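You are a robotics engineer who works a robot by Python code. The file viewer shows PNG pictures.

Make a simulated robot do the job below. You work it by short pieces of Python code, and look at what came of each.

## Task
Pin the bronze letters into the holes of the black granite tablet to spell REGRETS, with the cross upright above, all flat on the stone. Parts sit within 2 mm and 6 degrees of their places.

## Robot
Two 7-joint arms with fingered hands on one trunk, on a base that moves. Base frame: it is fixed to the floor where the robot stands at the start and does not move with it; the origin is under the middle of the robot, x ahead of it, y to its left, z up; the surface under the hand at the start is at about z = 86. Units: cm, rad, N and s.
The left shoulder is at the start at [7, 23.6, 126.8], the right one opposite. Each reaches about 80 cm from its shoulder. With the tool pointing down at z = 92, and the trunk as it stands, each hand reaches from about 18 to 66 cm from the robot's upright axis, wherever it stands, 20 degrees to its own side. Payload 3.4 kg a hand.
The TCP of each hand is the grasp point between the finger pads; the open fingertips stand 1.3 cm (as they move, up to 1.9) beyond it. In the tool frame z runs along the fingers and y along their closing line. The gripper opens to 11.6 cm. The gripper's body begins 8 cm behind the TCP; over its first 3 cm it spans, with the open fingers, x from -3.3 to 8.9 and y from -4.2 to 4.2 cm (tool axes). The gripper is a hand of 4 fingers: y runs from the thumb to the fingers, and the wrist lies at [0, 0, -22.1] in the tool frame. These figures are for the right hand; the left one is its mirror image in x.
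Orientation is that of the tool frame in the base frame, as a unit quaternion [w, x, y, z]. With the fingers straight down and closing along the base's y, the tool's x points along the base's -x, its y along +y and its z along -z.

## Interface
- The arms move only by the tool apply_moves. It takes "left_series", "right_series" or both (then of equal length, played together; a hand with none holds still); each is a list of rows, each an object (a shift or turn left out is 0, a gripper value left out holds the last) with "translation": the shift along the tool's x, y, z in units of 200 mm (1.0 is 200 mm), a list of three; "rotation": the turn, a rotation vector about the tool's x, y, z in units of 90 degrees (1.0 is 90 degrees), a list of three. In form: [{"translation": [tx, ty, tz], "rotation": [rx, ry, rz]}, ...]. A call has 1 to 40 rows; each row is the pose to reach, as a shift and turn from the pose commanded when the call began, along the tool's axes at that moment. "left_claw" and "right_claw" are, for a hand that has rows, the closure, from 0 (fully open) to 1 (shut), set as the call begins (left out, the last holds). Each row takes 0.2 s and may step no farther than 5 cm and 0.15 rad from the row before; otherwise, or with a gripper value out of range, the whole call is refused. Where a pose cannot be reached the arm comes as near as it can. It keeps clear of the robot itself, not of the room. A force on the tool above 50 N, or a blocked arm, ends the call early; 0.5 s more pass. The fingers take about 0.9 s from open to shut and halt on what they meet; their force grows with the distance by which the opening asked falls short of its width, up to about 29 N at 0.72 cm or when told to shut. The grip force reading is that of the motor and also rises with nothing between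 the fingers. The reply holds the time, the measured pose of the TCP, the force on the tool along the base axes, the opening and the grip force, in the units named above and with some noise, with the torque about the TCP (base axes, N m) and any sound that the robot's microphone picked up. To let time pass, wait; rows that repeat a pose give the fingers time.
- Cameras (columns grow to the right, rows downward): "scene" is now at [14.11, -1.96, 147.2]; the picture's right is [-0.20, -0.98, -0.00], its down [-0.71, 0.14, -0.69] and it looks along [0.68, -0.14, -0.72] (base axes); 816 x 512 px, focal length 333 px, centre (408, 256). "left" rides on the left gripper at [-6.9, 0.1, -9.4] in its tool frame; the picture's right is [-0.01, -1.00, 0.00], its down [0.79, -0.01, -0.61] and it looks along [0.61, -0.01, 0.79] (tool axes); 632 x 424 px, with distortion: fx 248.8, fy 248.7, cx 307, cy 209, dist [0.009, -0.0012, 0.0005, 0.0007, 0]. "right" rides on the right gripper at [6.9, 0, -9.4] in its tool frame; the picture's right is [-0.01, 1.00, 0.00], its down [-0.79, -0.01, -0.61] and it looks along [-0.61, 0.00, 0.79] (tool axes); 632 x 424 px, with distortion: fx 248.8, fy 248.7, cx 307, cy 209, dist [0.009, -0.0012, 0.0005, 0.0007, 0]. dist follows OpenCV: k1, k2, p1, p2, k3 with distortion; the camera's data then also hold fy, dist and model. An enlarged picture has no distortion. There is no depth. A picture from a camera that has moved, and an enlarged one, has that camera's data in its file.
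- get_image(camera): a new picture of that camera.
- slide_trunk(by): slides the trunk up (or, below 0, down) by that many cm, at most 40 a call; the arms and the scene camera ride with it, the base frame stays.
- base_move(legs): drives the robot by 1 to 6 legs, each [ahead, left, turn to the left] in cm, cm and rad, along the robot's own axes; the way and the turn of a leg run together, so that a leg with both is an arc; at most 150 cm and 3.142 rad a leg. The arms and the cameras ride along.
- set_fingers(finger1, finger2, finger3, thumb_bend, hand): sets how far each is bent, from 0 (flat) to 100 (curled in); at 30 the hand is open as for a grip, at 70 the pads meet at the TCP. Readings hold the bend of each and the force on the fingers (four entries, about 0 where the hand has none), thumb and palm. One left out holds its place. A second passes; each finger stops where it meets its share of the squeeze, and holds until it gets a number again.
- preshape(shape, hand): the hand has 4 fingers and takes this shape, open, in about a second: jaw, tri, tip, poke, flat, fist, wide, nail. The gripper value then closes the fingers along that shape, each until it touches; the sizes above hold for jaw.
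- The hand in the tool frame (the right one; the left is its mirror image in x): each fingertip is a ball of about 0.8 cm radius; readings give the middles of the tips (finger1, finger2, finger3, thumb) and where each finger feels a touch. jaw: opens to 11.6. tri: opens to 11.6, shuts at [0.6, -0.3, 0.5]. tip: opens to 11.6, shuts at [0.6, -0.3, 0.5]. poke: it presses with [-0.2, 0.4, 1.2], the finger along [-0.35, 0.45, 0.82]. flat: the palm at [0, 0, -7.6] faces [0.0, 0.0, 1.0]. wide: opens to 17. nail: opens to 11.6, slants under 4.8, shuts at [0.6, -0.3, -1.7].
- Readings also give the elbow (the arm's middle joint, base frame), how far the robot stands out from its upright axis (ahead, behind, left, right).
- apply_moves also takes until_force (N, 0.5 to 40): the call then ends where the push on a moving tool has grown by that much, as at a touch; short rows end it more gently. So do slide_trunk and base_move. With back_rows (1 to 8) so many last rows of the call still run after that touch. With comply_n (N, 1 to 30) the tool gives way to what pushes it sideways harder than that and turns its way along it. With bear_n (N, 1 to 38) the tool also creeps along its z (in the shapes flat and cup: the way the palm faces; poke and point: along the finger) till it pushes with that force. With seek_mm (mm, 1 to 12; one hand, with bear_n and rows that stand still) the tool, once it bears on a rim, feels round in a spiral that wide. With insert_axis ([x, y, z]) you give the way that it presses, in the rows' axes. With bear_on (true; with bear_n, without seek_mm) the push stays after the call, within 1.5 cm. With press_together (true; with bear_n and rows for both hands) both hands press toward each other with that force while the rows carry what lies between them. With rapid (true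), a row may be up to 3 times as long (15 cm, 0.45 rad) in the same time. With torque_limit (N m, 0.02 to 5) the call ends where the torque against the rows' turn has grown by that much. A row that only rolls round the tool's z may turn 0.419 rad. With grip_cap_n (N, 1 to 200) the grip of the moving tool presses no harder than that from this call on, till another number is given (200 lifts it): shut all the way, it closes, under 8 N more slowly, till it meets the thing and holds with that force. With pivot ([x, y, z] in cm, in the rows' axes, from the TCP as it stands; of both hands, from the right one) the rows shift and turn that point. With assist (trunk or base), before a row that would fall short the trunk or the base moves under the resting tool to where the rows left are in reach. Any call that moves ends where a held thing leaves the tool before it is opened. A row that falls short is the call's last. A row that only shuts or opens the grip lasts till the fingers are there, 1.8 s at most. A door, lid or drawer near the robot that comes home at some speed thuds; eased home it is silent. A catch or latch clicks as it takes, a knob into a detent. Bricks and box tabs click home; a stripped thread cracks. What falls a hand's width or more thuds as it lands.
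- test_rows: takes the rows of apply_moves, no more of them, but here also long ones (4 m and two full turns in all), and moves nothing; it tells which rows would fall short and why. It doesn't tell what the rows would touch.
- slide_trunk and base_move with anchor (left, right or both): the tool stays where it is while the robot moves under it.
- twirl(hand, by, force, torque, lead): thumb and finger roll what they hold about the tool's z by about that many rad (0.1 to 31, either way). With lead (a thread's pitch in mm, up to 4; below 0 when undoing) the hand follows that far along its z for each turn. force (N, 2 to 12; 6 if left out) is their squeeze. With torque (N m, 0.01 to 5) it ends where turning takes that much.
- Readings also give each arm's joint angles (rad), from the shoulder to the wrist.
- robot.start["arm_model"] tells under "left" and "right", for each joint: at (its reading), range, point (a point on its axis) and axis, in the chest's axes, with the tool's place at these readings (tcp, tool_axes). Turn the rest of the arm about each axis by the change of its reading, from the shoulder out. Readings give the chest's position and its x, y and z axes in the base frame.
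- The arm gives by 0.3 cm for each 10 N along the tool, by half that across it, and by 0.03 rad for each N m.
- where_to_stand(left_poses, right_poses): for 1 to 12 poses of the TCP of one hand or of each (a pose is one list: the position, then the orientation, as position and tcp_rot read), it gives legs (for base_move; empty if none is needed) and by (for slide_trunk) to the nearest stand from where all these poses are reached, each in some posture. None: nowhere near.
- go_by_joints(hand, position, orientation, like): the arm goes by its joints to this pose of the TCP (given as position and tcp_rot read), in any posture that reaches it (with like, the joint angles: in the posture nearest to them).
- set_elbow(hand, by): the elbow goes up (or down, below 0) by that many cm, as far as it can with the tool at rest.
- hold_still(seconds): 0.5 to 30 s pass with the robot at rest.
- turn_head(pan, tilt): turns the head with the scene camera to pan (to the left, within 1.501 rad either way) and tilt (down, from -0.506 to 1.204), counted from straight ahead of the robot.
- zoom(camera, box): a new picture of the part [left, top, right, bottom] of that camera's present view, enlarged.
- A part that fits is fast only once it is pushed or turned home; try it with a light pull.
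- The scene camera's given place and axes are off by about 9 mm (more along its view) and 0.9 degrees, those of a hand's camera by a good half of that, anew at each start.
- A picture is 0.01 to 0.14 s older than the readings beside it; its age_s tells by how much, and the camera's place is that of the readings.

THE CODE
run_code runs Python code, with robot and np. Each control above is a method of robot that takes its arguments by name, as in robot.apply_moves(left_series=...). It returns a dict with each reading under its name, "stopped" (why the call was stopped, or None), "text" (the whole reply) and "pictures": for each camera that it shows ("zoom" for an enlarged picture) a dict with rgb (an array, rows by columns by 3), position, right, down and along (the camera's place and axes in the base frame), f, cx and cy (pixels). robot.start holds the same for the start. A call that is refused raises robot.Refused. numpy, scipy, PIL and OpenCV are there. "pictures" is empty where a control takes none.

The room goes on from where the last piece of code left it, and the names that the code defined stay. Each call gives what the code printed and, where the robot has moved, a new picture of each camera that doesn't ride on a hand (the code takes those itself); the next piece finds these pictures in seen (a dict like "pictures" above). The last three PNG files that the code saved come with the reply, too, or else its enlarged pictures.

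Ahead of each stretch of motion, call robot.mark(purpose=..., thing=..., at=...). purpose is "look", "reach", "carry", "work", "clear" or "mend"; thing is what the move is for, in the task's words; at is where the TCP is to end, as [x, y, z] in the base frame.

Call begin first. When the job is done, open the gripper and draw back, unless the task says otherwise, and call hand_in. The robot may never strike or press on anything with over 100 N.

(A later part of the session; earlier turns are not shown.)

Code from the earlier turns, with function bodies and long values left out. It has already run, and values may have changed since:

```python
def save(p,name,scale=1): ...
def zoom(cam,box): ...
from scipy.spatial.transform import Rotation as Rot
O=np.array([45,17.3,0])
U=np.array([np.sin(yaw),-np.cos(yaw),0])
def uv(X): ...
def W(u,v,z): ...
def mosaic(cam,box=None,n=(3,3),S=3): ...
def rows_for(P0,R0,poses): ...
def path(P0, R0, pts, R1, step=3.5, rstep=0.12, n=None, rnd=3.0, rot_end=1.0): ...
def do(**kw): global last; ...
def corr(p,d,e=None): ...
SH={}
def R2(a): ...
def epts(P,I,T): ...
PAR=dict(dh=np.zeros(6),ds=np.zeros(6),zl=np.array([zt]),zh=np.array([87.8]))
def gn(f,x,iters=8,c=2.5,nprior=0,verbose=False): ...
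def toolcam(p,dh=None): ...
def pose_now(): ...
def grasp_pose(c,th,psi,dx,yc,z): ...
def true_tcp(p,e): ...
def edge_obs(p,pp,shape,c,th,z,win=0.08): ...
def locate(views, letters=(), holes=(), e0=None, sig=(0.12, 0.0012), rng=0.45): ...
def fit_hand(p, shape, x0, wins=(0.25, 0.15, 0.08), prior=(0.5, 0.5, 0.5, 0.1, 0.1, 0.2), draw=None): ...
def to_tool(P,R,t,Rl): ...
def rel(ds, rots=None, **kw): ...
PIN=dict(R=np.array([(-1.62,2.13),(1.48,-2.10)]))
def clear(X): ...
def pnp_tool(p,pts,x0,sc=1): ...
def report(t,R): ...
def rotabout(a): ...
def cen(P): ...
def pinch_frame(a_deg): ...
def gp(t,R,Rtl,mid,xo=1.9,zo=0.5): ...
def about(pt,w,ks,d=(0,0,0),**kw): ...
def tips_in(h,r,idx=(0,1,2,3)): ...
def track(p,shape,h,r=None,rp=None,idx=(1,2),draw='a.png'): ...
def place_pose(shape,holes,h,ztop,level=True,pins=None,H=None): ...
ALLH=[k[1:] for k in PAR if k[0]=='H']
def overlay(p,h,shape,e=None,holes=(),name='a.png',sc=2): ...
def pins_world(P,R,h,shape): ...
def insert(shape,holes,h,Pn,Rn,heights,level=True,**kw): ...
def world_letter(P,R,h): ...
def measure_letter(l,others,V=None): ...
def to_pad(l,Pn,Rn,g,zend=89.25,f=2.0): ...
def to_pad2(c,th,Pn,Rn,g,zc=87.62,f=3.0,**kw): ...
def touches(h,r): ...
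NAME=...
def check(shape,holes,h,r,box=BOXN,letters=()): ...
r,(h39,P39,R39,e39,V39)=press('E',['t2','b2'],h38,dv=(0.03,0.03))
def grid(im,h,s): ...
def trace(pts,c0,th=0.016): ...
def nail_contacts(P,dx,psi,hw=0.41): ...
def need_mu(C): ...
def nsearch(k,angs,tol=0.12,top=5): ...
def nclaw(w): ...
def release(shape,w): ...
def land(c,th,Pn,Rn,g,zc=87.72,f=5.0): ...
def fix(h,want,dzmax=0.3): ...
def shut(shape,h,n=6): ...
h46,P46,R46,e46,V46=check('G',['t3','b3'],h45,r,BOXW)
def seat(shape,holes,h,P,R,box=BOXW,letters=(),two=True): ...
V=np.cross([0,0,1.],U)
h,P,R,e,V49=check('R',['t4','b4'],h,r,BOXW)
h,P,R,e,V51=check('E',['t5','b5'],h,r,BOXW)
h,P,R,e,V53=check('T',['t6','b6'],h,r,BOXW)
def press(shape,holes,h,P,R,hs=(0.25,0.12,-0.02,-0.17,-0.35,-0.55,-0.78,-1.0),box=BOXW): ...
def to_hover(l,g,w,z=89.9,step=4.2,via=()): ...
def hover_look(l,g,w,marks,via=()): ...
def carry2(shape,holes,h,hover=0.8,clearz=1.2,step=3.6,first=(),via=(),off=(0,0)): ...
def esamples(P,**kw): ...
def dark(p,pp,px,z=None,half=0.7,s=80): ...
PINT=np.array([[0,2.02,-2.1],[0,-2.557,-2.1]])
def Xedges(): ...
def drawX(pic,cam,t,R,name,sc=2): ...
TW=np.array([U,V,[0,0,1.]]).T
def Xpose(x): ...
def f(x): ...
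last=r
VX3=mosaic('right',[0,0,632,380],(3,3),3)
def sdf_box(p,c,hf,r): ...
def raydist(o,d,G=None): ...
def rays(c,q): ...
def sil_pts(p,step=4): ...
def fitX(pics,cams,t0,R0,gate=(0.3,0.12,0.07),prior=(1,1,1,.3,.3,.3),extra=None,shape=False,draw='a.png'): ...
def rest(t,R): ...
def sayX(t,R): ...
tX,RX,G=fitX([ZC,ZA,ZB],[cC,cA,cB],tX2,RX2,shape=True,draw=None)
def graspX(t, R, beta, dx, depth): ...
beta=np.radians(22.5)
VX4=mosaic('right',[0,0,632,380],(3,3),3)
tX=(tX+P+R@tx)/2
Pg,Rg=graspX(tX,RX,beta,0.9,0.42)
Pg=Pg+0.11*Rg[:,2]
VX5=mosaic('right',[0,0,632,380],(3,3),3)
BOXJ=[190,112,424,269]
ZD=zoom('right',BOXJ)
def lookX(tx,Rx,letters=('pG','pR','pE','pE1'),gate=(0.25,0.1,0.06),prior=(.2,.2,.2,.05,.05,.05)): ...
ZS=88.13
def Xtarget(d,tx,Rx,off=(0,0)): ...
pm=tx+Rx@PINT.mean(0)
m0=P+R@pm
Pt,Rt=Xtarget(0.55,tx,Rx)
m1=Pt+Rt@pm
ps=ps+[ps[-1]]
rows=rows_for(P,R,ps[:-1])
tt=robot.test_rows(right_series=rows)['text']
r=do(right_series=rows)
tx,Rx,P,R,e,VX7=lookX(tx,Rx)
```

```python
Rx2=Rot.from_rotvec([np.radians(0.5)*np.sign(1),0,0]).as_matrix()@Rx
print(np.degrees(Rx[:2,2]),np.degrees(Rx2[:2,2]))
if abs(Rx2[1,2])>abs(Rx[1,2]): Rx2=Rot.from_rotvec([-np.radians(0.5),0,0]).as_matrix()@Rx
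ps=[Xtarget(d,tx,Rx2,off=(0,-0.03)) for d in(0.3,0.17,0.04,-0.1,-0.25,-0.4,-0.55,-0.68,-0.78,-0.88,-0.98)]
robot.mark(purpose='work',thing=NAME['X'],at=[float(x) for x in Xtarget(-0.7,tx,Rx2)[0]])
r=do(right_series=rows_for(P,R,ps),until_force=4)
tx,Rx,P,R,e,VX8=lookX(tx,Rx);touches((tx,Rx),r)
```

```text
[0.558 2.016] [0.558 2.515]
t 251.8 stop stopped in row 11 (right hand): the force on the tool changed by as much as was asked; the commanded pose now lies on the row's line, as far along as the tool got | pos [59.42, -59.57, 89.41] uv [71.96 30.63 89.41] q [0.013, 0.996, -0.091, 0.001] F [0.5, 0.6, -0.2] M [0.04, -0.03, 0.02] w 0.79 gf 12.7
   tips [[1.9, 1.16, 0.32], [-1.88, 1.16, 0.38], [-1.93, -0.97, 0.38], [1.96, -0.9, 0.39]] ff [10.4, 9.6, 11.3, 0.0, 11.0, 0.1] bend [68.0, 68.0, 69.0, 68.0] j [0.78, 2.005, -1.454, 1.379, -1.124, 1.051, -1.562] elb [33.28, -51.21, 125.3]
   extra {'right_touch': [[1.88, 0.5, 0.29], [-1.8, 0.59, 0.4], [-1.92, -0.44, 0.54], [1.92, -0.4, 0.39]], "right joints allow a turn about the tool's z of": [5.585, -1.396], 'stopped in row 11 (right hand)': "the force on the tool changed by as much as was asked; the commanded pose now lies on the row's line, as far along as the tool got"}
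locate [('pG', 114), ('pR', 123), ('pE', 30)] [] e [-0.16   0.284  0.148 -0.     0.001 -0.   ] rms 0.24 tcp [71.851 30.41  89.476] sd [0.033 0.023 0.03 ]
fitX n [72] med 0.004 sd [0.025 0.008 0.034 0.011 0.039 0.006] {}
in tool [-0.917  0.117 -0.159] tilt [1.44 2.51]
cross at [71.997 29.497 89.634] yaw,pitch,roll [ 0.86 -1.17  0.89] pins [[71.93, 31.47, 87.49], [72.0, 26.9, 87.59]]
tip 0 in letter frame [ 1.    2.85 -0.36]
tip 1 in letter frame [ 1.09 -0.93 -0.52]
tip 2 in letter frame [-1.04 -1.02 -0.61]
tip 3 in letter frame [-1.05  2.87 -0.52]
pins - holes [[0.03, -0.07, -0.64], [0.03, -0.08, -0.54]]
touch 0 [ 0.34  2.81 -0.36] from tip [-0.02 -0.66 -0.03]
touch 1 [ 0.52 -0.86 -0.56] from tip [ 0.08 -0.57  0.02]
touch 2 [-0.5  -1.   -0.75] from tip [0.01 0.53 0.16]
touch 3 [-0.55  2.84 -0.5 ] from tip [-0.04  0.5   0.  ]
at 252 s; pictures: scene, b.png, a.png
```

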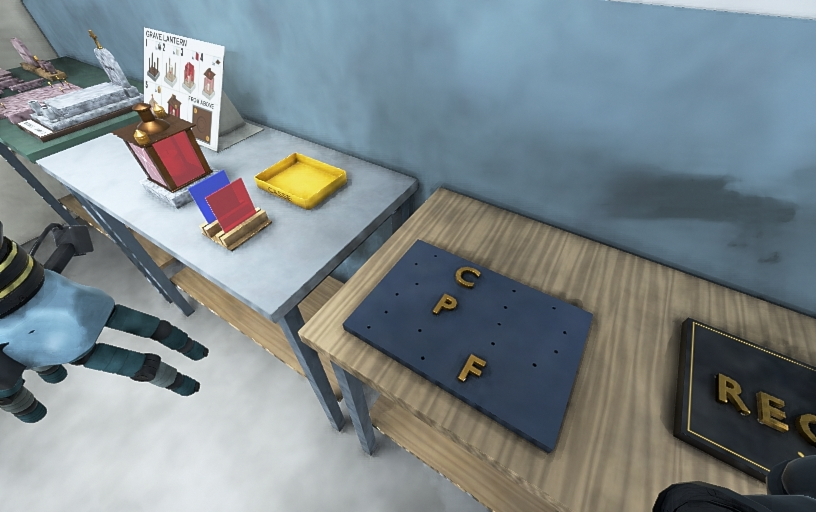

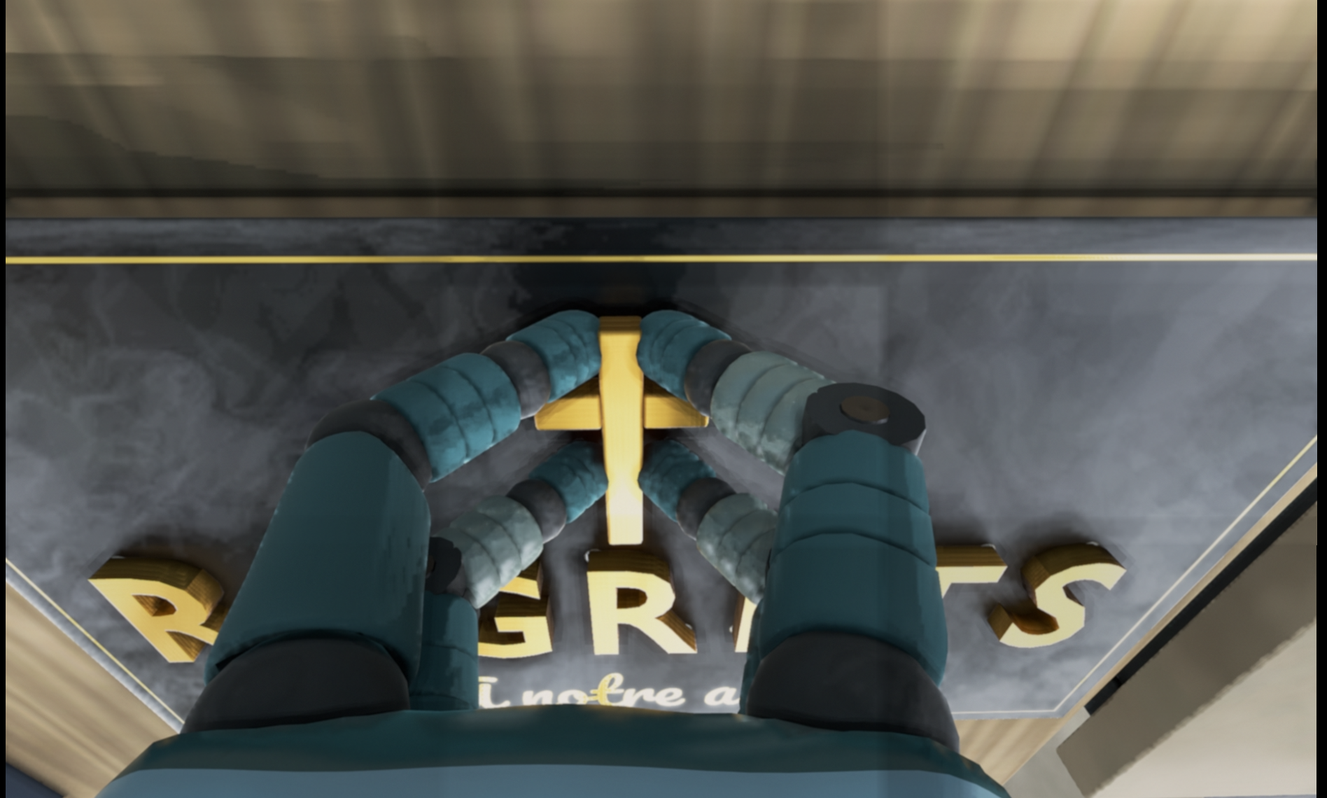

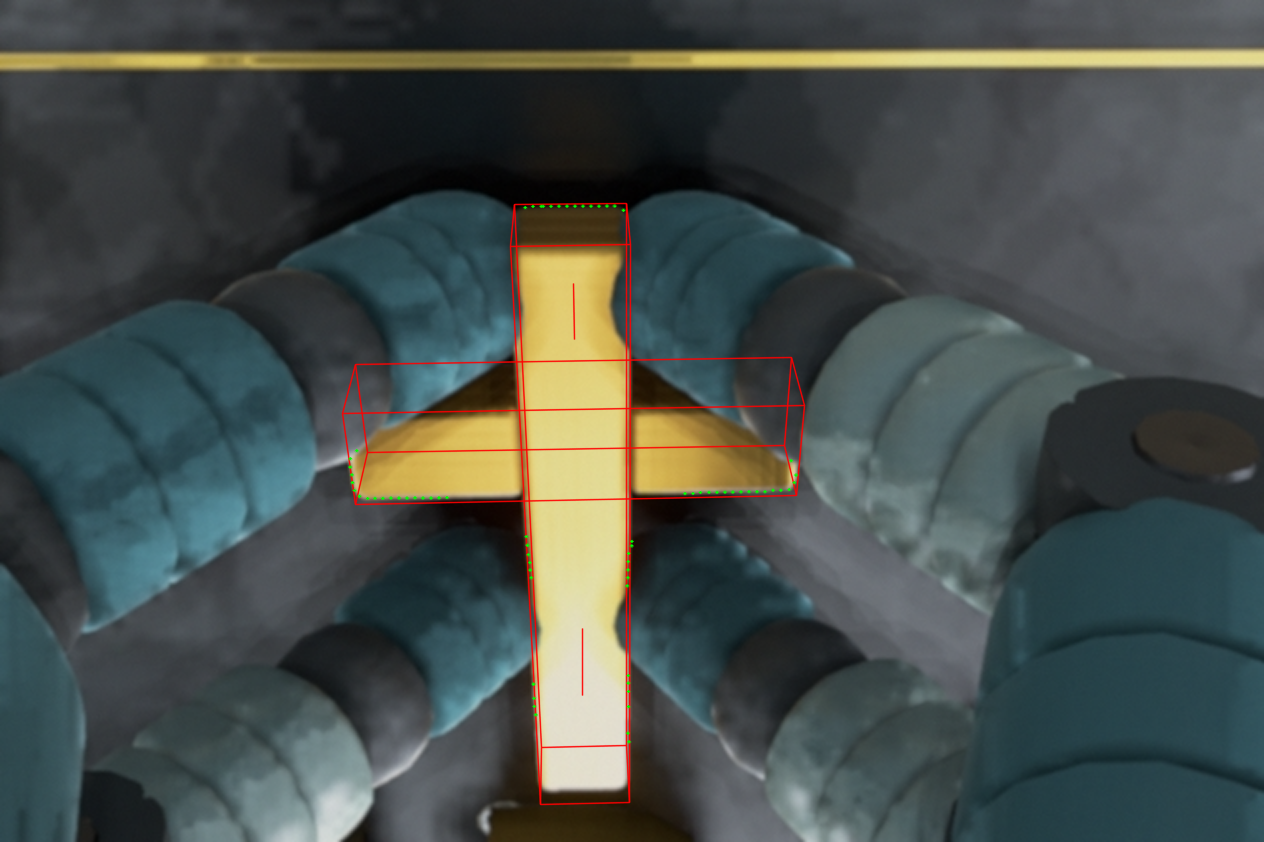

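```python
P0,R0=pose_now();robot.mark(purpose='clear',thing=NAME['X'],at=[float(x) for x in P0+[0,0,1.5]])
r=rel([[0,0,0],[0,0,0.02],[0,0,0.15],[0,0,0.6],[0,0,1.2],[0,0,1.5]],right_claw=nclaw(2.0))
Vw=mosaic('right',[0,0,632,380],(3,3),3);e,P,R,_=locate([Vw],['pG','pR','pE','pE1'],ALLH)
Pt,Rt=Xtarget(-1.2,tx,Rx);tw,Rw=Pt+Rt@tx,Rt@Rx
BOXJ=[200,95,424,245]
tx,Rx,P,R,e,VX9=lookX(R.T@(tw-P),R.T@Rw,gate=(0.35,0.12,0.06),prior=(.3,.3,.4,.05,.05,.05))
```

```text
t 254.1 stop None | pos [59.15, -59.45, 90.77] uv [71.9  30.34 90.77] q [0.014, 0.996, -0.09, 0.003] F [-0.3, -0.2, 0.5] M [0.01, 0.0, 0.01] w 2.06 gf 0.0
   tips [[1.82, 1.68, 0.39], [-1.89, 1.77, 0.5], [-1.92, -1.74, 0.51], [1.99, -1.73, 0.44]] ff [0.0, 0.1, 0.0, 0.0, 0.0, 0.0] bend [64.0, 63.0, 63.0, 63.0] j [0.777, 2.039, -1.424, 1.405, -1.127, 1.077, -1.555] elb [32.51, -51.37, 126.06]
   extra {"right joints allow a turn about the tool's z of": [5.76, -1.396]}
locate [('pG', 130), ('pR', 136), ('pE', 33)] [] e [-0.157  0.264  0.024 -0.001  0.    -0.001] rms 0.25 tcp [71.79  30.257 90.931] sd [0.027 0.023 0.028]
locate [('pG', 130), ('pR', 126), ('pE', 20)] [] e [-0.171  0.266  0.009 -0.001  0.    -0.001] rms 0.24 tcp [71.788 30.241 90.917] sd [0.03  0.023 0.03 ]
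fitX n [133] med 0.006 sd [0.045 0.006 0.071 0.01  0.01  0.002] {}
in tool [-0.629  0.096  1.652] tilt [-0.27  1.62]
cross at [71.957 29.629 89.264] yaw,pitch,roll [ 0.96  0.65 -0.07] pins [[71.93, 31.67, 87.19], [72.0, 27.1, 87.14]]
tip 0 in letter frame [1.49 2.49 1.29]
tip 1 in letter frame [ 1.67 -1.22  1.2 ]
tip 2 in letter frame [-1.84 -1.33  1.1 ]
tip 3 in letter frame [-1.92  2.58  1.15]
pins - holes [[0.02, 0.13, -0.94], [0.03, 0.12, -0.99]]
at 254 s; pictures: scene, b.png, a.png
```

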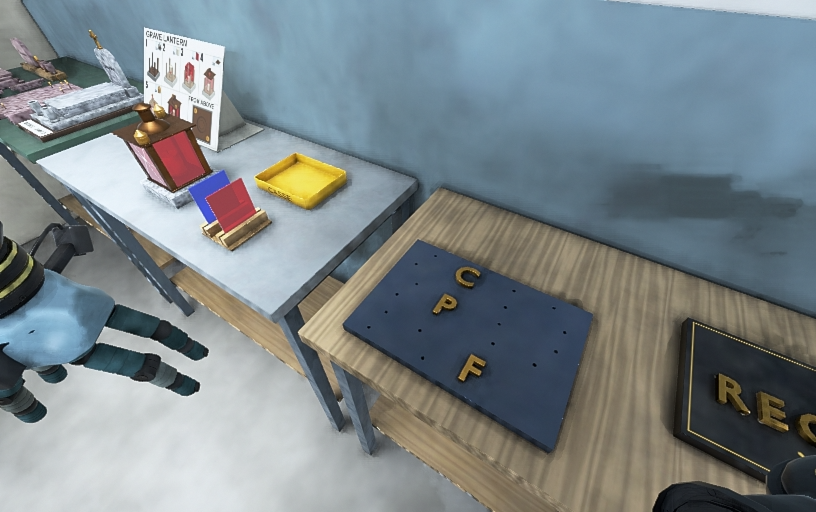

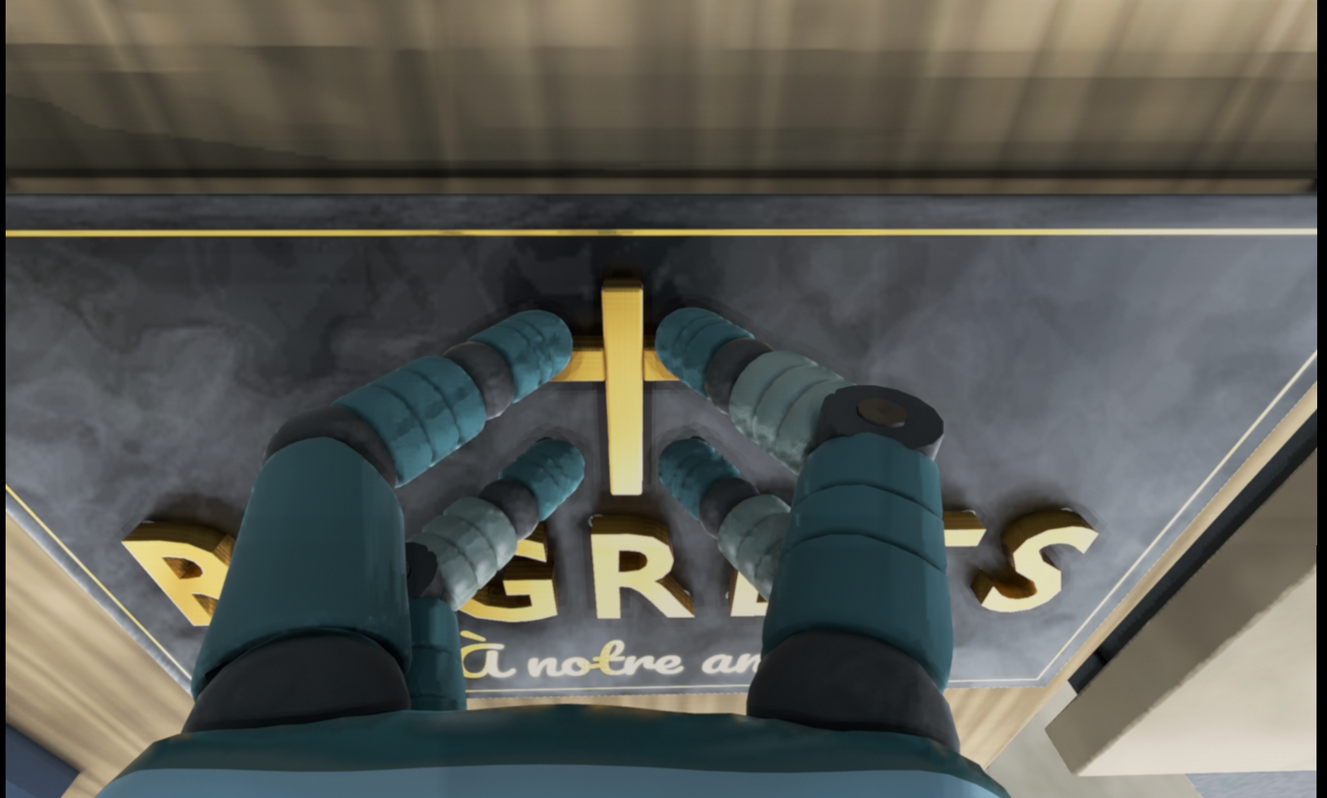

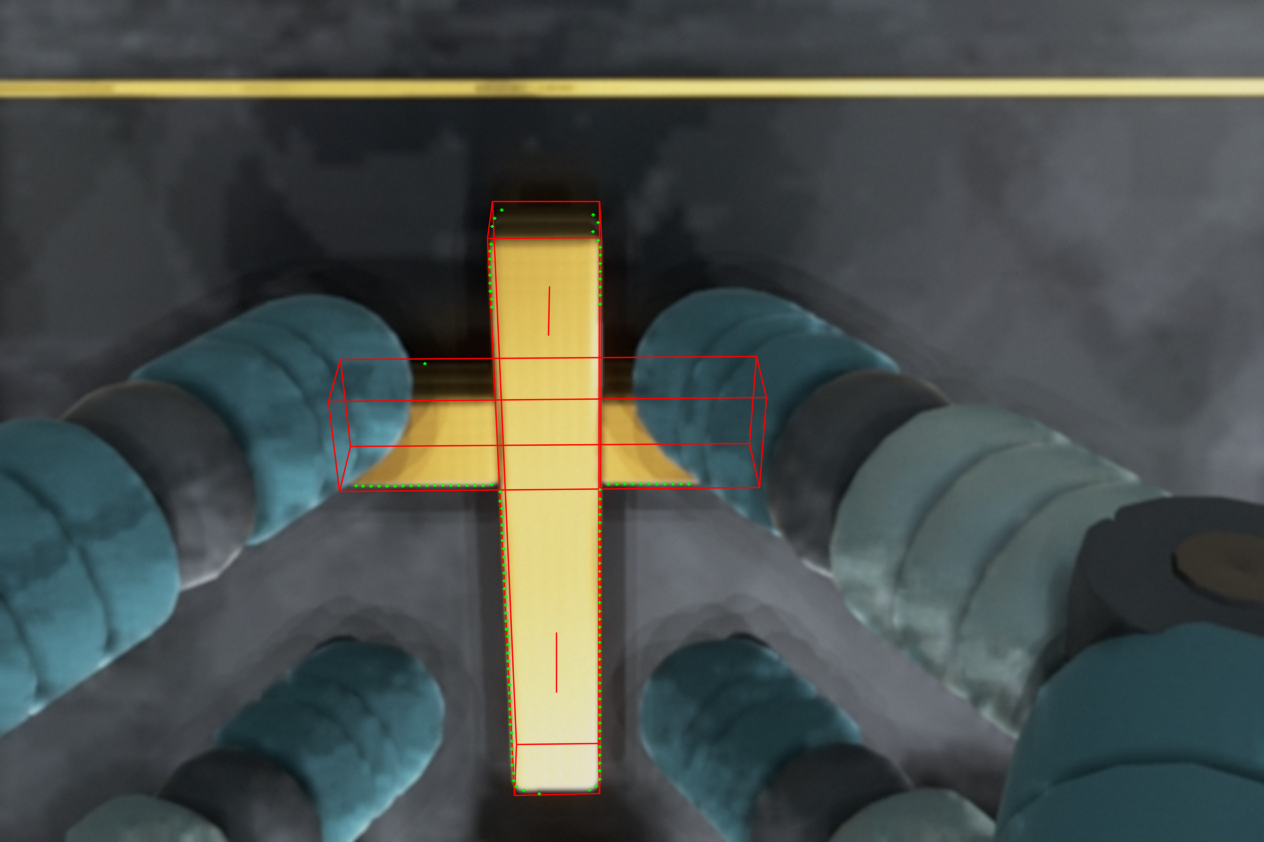

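```python
P0,R0=pose_now();robot.mark(purpose='work',thing=NAME['X'],at=[float(x) for x in P0-[0,0,0.8]])
lat=0.1*U
r=rel([lat*0.6,lat-[0,0,0.08]]+[lat-[0,0,d] for d in(0.25,0.42,0.58,0.72,0.86,1.0,1.12,1.24,1.36)],right_claw=nclaw(0.2),until_force=8)
tx,Rx,P,R,e,VX10=lookX(tx-np.array([0,0.1,0.6]),Rx,gate=(0.35,0.12,0.06),prior=(.3,.3,.4,.05,.05,.05));touches((tx,Rx),r)
```

```text
t 257.3 stop stopped in row 9 (right hand): the force on the tool changed by as much as was asked; the commanded pose now lies on the row's line, as far along as the tool got | pos [59.24, -59.74, 90.18] uv [72.17 30.49 90.18] q [0.014, 0.996, -0.09, 0.001] F [0.3, -1.0, 5.2] M [0.05, 0.05, 0.03] w 0.0 gf 7.7
   tips [[1.88, 0.58, 0.51], [-1.96, 0.58, 0.53], [-1.83, -0.63, 0.38], [1.81, -0.51, 0.36]] ff [0.0, 0.1, 0.1, 0.0, 0.0, 0.0] bend [71.0, 71.0, 71.0, 70.0] j [0.775, 2.023, -1.435, 1.386, -1.121, 1.07, -1.566] elb [32.7, -51.61, 125.63]
   extra {"right joints allow a turn about the tool's z of": [5.585, -1.396], 'stopped in row 9 (right hand)': "the force on the tool changed by as much as was asked; the commanded pose now lies on the row's line, as far along as the tool got"}
locate [('pG', 72), ('pR', 140)] [] e [-0.151  0.294  0.217 -0.     0.001 -0.001] rms 0.23 tcp [71.965 30.279 90.398] sd [0.042 0.025 0.038]
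fitX n [52] med 0.005 sd [0.07  0.016 0.105 0.017 0.014 0.004] {}
in tool [-0.847 -0.106  1.37 ] tilt [ 0.39 -0.38]
cross at [71.93  29.438 89.021] yaw,pitch,roll [ 0.9   0.01 -1.99] pins [[71.97, 31.46, 86.92], [72.04, 26.88, 86.92]]
tip 0 in letter frame [0.63 2.74 0.87]
tip 1 in letter frame [ 0.72 -1.1   0.83]
tip 2 in letter frame [-0.5  -1.    0.99]
tip 3 in letter frame [-0.46  2.64  1.03]
pins - holes [[0.07, -0.09, -1.21], [0.07, -0.09, -1.21]]
at 257 s; pictures: scene, b.png, a.png
```

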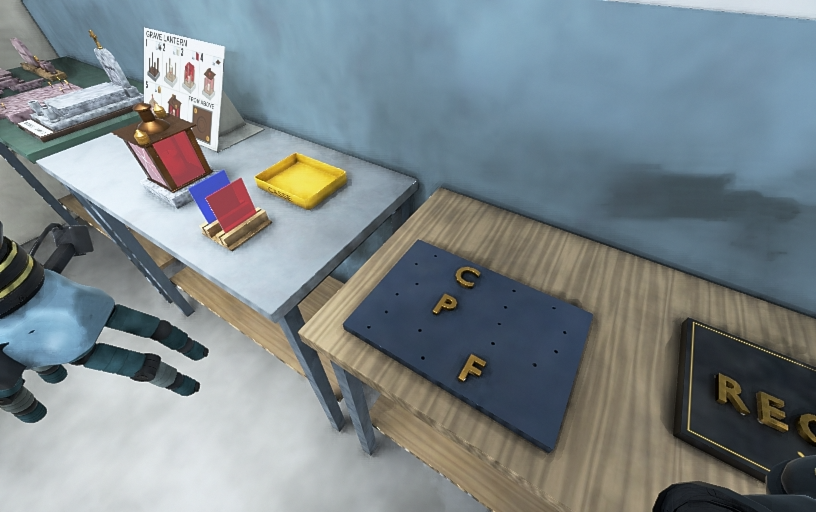

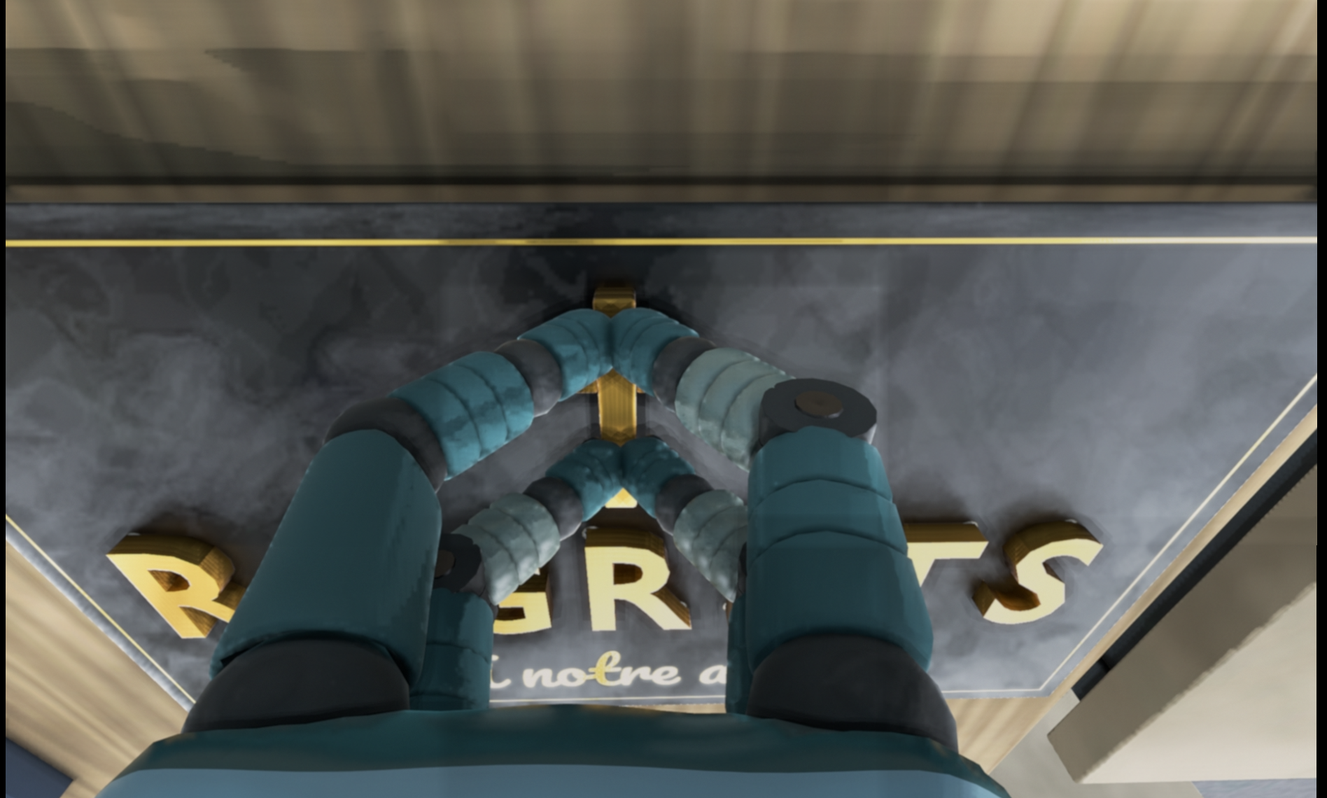

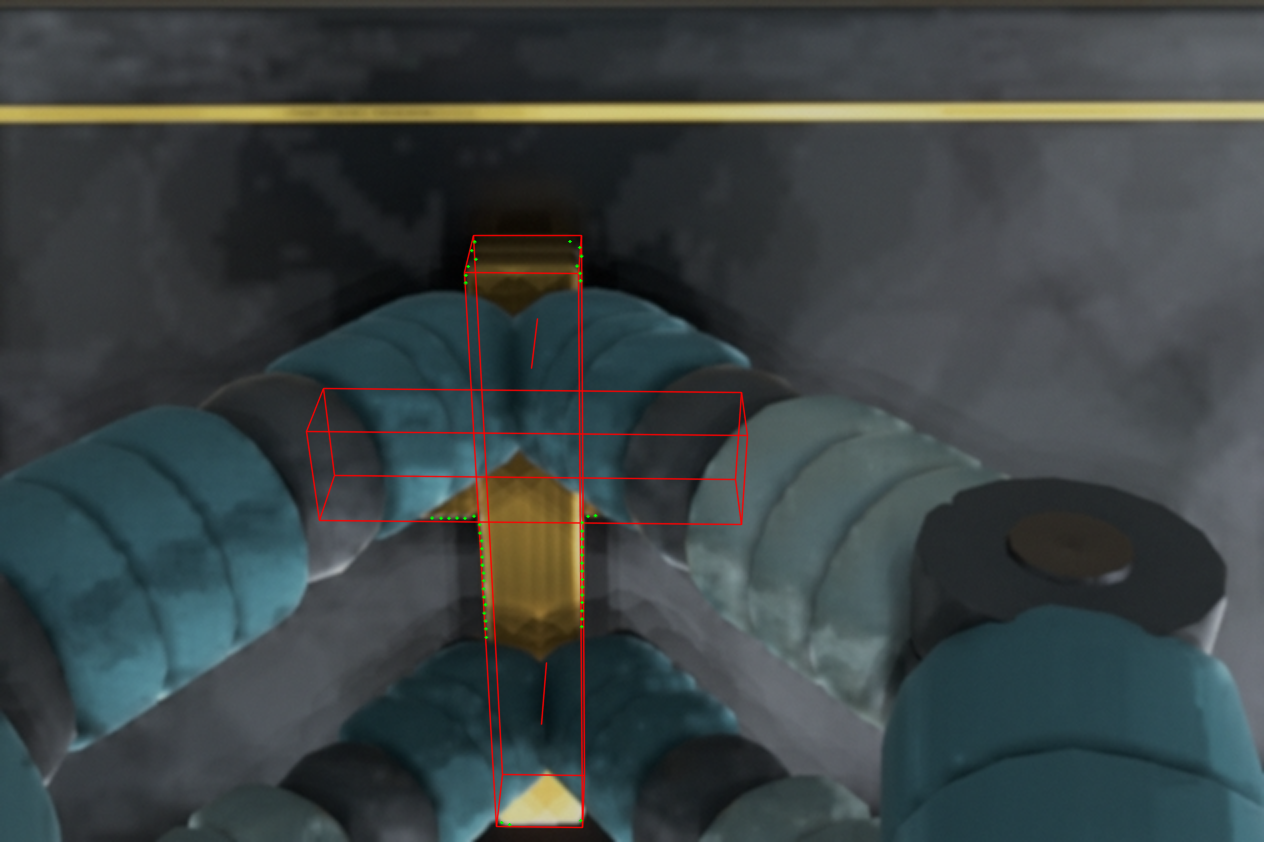

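```python
P0,R0=pose_now();Pe=W(72,25,109);Re=grasp_pose((72,25),0.0157,np.pi/2,0,0,109)[1]
robot.mark(purpose='clear',thing=NAME['X'],at=[float(x) for x in Pe])
ps=[(P0+[0,0,0.9],R0),(P0+[0,0,2.6],R0)]+path(P0+[0,0,2.6],R0,[P0+[0,0,7],Pe],Re,step=4.0)
rows=rows_for(P0,R0,ps);tt=robot.test_rows(right_series=rows)['text'];assert tt.startswith('every'),tt
r=do(right_series=rows_for(P0,R0,ps[:2]))
P1,R1=P0+[0,0,2.6],R0
r=do(right_series=rows_for(P1,R1,ps[2:]),right_claw=0.0)
VF=mosaic('right',[100,0,532,230],(4,3),4);save(VF,'a.png',0.9)
```

```text
t 258.2 stop None | pos [59.21, -59.57, 92.82] uv [72.01 30.43 92.82] q [0.014, 0.996, -0.09, 0.004] F [-0.1, -0.8, -0.2] M [-0.03, 0.02, -0.03] w 0.0 gf 12.1
   tips [[1.88, 0.58, 0.51], [-1.87, 0.49, 0.47], [-1.87, -0.63, 0.5], [1.81, -0.51, 0.36]] ff [0.1, 0.0, 0.0, 0.1, 0.0, 0.0] bend [71.0, 71.0, 71.0, 71.0] j [0.77, 2.07, -1.377, 1.415, -1.126, 1.122, -1.555] elb [31.98, -51.39, 126.91]
   extra {"right joints allow a turn about the tool's z of": [5.76, -1.396]}
t 260.0 stop None | pos [54.19, -58.22, 109.22] uv [ 71.77  25.23 109.22] q [0.003, 0.995, -0.099, -0.002] F [-0.3, -0.8, -0.2] M [0.02, -0.02, 0.0] w 11.57 gf 0.1
   tips [[1.94, 6.62, 0.53], [-1.93, 6.55, 0.44], [-1.91, -6.58, 0.53], [1.96, -6.64, 0.49]] ff [0.0, 0.0, 0.0, 0.0, 0.1, 0.0] bend [30.0, 30.0, 30.0, 28.0] j [0.78, 2.412, -1.103, 1.557, -1.012, 1.471, -1.569] elb [24.82, -49.5, 132.9]
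   extra {"right joints allow a turn about the tool's z of": [4.712, -1.571]}
at 260 s; pictures: scene, a.png
```

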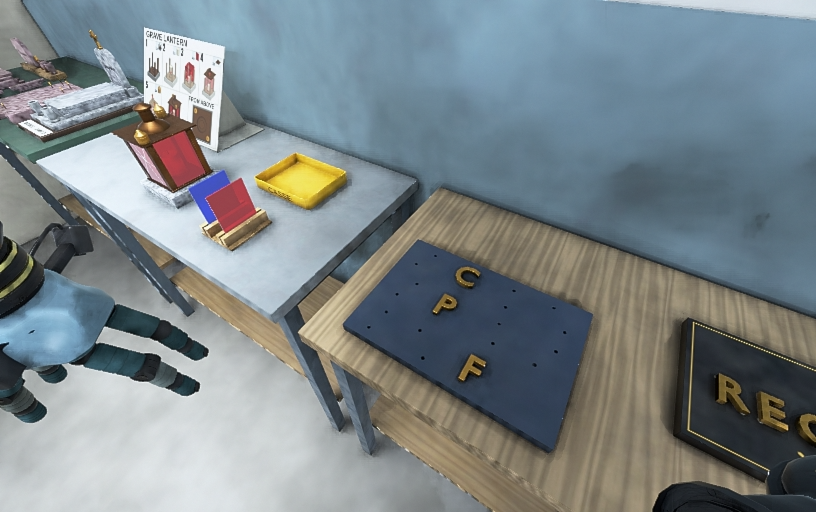

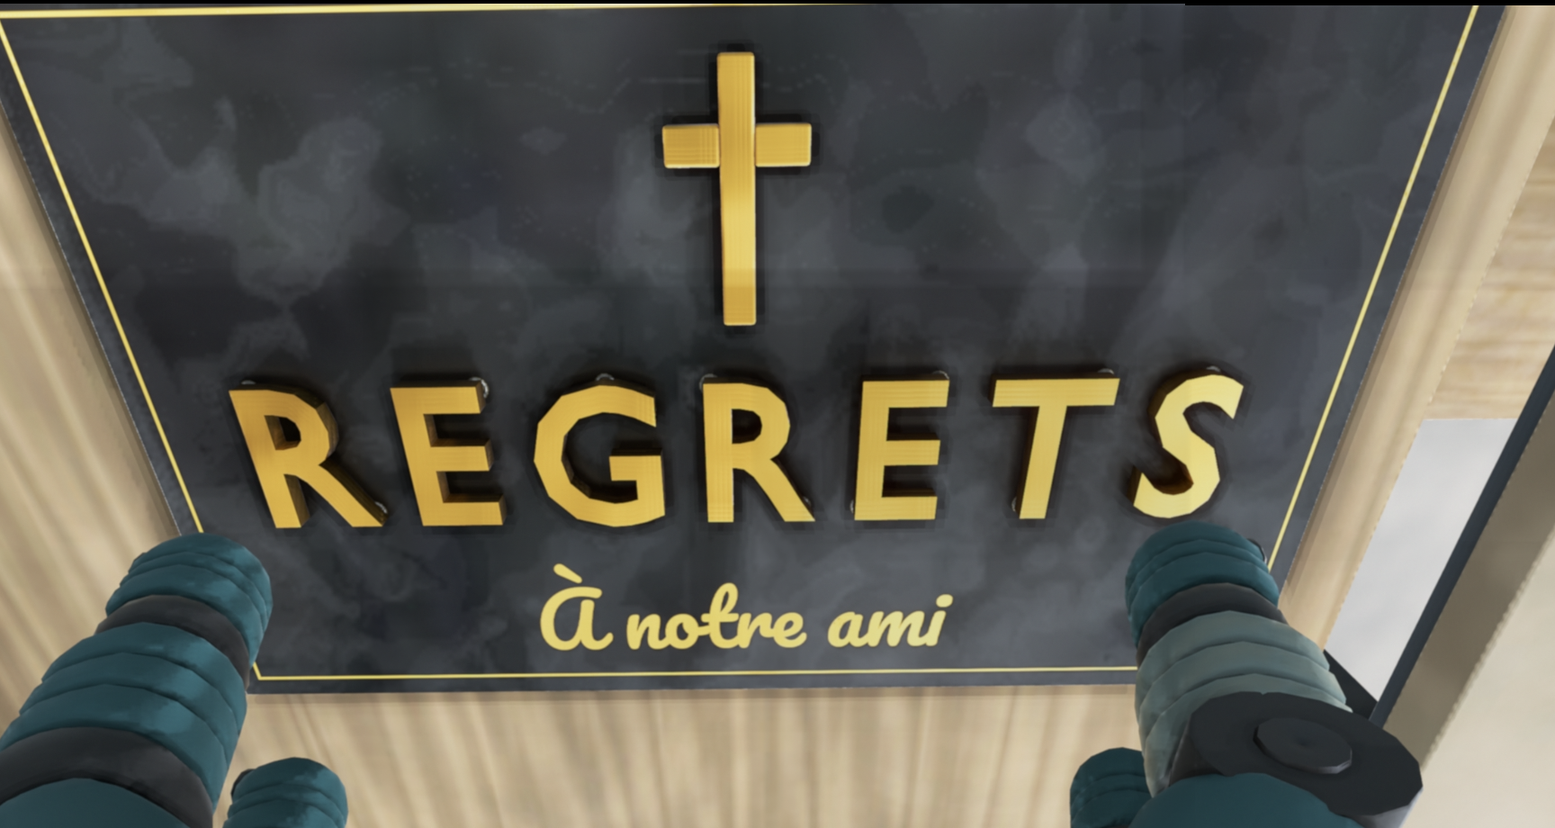

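```python
eF,P,R,_=locate([VF],['pG','pR','pE','pE1'],(),sig=(0.25,0.003))
allv=[(VF,eF)]
for Vv in(VX3,VX4,VX5,VX9,VX10,V49,V51,V53,V46,V39):
    ee,_,_,_=locate([Vv],['pG','pR','pE','pE1'] if any(Vv is q for q in(VX3,VX4,VX5,VX9,VX10)) else (),ALLH);allv.append((Vv,ee))
def place(shape,holes):
    H=np.array([PAR['H'+k] for k in holes]);p=PIN[shape];dp=p[1]-p[0];dh=H[1]-H[0]
    a=np.arctan2(dh[1],dh[0])-np.arctan2(dp[1],dp[0]);a=(a+np.pi)%(2*np.pi)-np.pi;return H.mean(0)-R2(a)@p.mean(0),a
for i,sh in enumerate('REGRETS'):
    c0,a0=place(sh,['t%d'%(i+1),'b%d'%(i+1)]);x=np.r_[c0,a0,89.04,0,0]
    vs=allv[:6]+([allv[6],allv[9],allv[10]] if i<2 else [])
    for it in range(2):
        EO=[]
        for Vv,ee in vs:
            pp=corr(Vv,PAR['dh'],ee);o=edge_obs(Vv,pp,sh,x[:2],x[2],x[3],win=0.14 if it==0 else 0.08)
            if len(o[0])>25: EO.append((pp,)+o)
        def f(y):
            res=[]
            for pp,I,T,q,w in EO:
                X,N=epts(SH[sh]@R2(y[2]).T+y[:2],I,T);zz=y[3]+(X-y[:2])@y[4:6]
                d=rays(pp,q);Y=pp['position']+d*((zz-pp['position'][2])/d[:,2])[:,None];Y=np.c_[(Y-O)@U,(Y-O)@V]
                res.append(np.einsum('ij,ij->i',Y-X,N)*w/0.03)
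            return np.concatenate(res+[[(y[3]-89.04)/1,y[4]/0.3,y[5]/0.3]])
        x,sd=gn(f,x,nprior=3)
    print('##',sh,len(EO),'views; off mm',(10*(x[:2]-c0)).round(1),'turn %.1f deg'%np.degrees(x[2]-a0),'top %.2f'%x[3],'tilt',np.degrees(x[4:6]).round(1))
cF=corr(VF,PAR['dh'],eF);c9=corr(VX10,PAR['dh'],allv[5][1]);c8=corr(VX9,PAR['dh'],allv[4][1])
tF,RF,_=fitX([VF,VX9,VX10],[cF,c8,c9],tw,Rw,gate=(0.25,0.1,0.06),draw=None);sayX(tF,RF);sayX(tw,Rw)
save(zoom('scene',[660,310,816,490]),'b.png',1)
```

```text
locate [('pG', 214), ('pR', 157), ('pE', 204), ('pE1', 204)] [] e [-0.098  0.258 -0.029 -0.002  0.001  0.002] rms 0.2 tcp [ 71.427  25.061 109.255] sd [0.07  0.061 0.031]
locate [('pG', 193), ('pR', 156), ('pE', 204)] ['c1', 'c2'] e [-0.094  0.26   0.163 -0.    -0.001 -0.   ] rms 0.3 tcp [74.771 29.909 93.731] sd [0.017 0.019 0.02 ]
locate [('pG', 73), ('pR', 113), ('pE', 146), ('pE1', 25)] ['c1', 'c2'] e [-0.136  0.253  0.078  0.002  0.     0.   ] rms 0.31 tcp [75.941 29.772 91.766] sd [0.02  0.015 0.021]
locate [('pG', 68), ('pR', 142), ('pE', 169)] [] e [-0.116  0.368  0.152  0.     0.001  0.   ] rms 0.29 tcp [75.212 30.039 90.076] sd [0.023 0.017 0.022]
locate [('pG', 130), ('pR', 126), ('pE', 20)] [] e [-0.171  0.266  0.009 -0.001  0.    -0.001] rms 0.24 tcp [71.788 30.241 90.917] sd [0.03  0.023 0.03 ]
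locate [('pG', 72), ('pR', 140)] [] e [-0.151  0.294  0.217 -0.     0.001 -0.001] rms 0.23 tcp [71.965 30.279 90.398] sd [0.042 0.025 0.038]
locate [] ['t7', 't4', 't6', 'c2', 't5'] e [-0.226  0.309  0.035  0.     0.    -0.001] rms 0.23 tcp [72.375 21.399 89.777] sd [0.017 0.017 0.019]
locate [] ['t7', 't6', 'c2', 't5'] e [-0.108  0.213  0.081 -0.     0.     0.   ] rms 0.47 tcp [77.56  22.183 89.983] sd [0.018 0.019 0.016]
locate [] ['t7', 't6', 'c2'] e [-0.097  0.267  0.036  0.     0.    -0.001] rms 0.25 tcp [82.159 21.396 90.364] sd [0.019 0.02  0.018]
locate [] ['t3', 't4', 'c2', 't5'] e [-0.17   0.173  0.038  0.     0.    -0.001] rms 0.23 tcp [67.239 21.532 89.724] sd [0.018 0.017 0.025]
locate [] ['t3', 't4', 'c2', 'b4'] e [-0.144  0.172  0.017  0.     0.    -0.   ] rms 0.25 tcp [62.033 21.874 87.902] sd [0.02  0.021 0.029]
## R 8 views; off mm [-0.4 -0. ] turn 0.0 deg top 89.06 tilt [-0.2  0.3]
## E 5 views; off mm [-0.4  0.3] turn 0.0 deg top 89.05 tilt [ 0.4 -0.2]
## G 6 views; off mm [-0.5 -0.3] turn -0.4 deg top 89.08 tilt [-0.  -0.1]
## R 6 views; off mm [0.1 0. ] turn -0.1 deg top 89.07 tilt [ 0.1 -0.1]
## E 4 views; off mm [-0.2  0.5] turn -0.3 deg top 89.08 tilt [ 0.  -0.2]
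## T 4 views; off mm [-0.4  0.3] turn 0.1 deg top 89.07 tilt [ 0.4 -0.2]
## S 5 views; off mm [-0.1  0.1] turn 0.0 deg top 89.06 tilt [-0.1 -0.2]
fitX n [227, 136, 57] med 0.007 sd [0.005 0.003 0.015 0.005 0.007 0.001] {}
cross at [71.946 29.525 89.125] yaw,pitch,roll [ 1.01 -0.12 -1.8 ] pins [[71.98, 31.54, 87.02], [72.06, 26.96, 87.03]]
cross at [71.933 29.528 89.03 ] yaw,pitch,roll [0.81 0.   0.  ] pins [[71.91, 31.55, 86.93], [71.97, 26.97, 86.93]]
at 260 s; pictures: b.png
```

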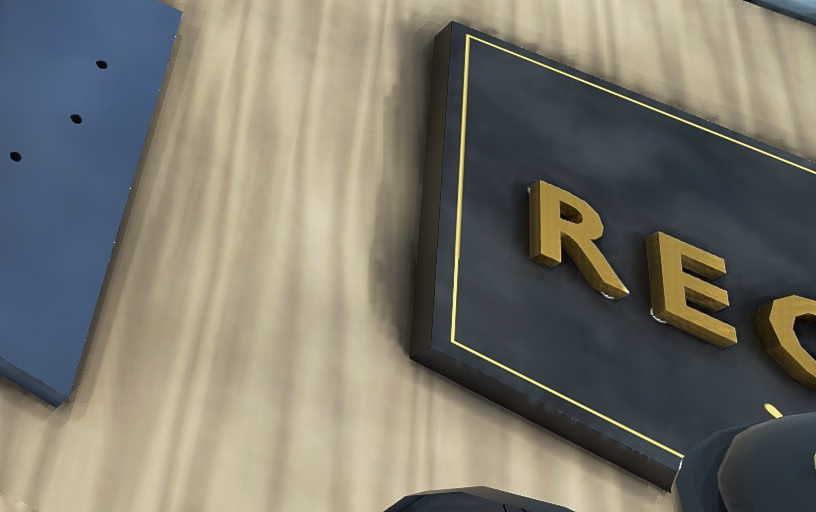

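```python
ZF=zoom('right',[235,4,385,105]);cF2=corr(ZF,PAR['dh'],eF)
t1,R1_,_=fitX([ZF,VX9],[cF2,c8],tw,Rw,gate=(0.25,0.1,0.06),draw='a.png');sayX(t1,R1_)
t1,R1_,_=fitX([ZF],[cF2],tw,Rw,gate=(0.25,0.1,0.06),draw=None);sayX(t1,R1_)
hh=fit_hand(ZF,'X',to_tool(*true_tcp(ZF,eF),tw-0.032*U,Rw),wins=(0.15,0.08));world_letter(*true_tcp(ZF,eF),hh)
save(robot.get_image(camera='scene')['pictures']['scene'],'b.png',1)
```

```text
fitX n [237, 136] med 0.006 sd [0.005 0.003 0.019 0.006 0.008 0.001] {}
cross at [71.945 29.522 89.117] yaw,pitch,roll [ 1.   -0.43 -2.06] pins [[71.99, 31.53, 87.0], [72.07, 26.95, 87.04]]
fitX n [237] med 0.009 sd [0.006 0.005 0.056 0.037 0.012 0.001] {}
cross at [71.954 29.525 89.277] yaw,pitch,roll [ 0.97  0.23 -0.4 ] pins [[71.93, 31.55, 87.19], [72.01, 26.98, 87.17]]
in hand X n 263 med err 0.003 t [ 4.505  0.406 20.05 ] normal tilt [-1.59 -0.62] yaw 90.23 sd [0.005 0.002 0.046 0.021 0.009 0.001]
letter at [71.918 29.538 89.201] yaw 0.97 tilt [-1.1 -1.5]
at 260 s; pictures: a.png, b.png
```

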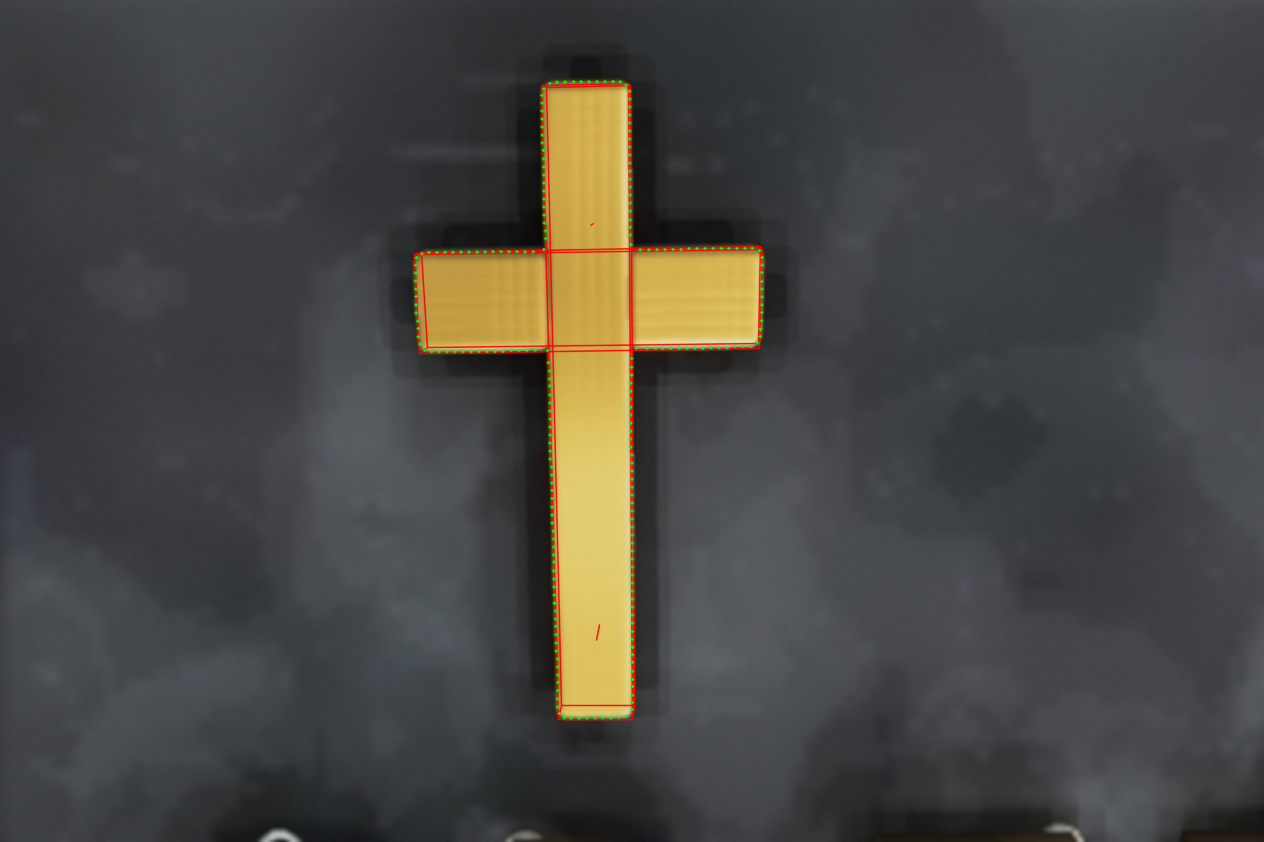

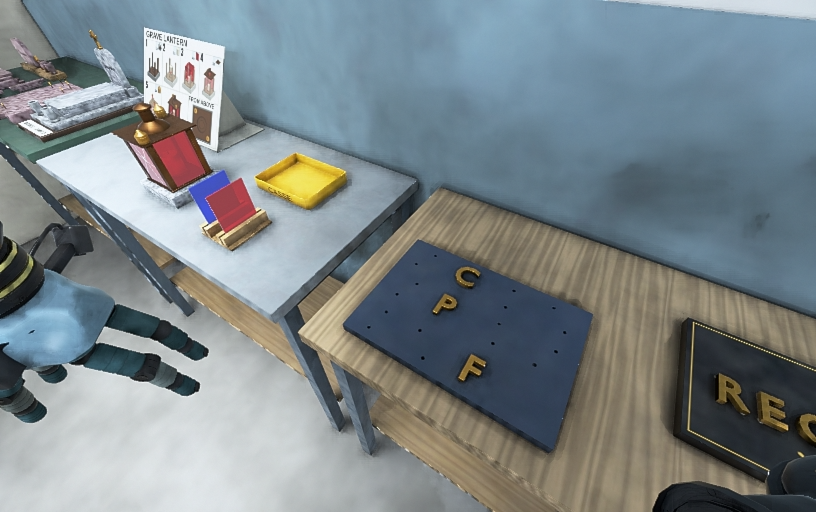

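Request:
hand_in()

```text
Handed in.
```

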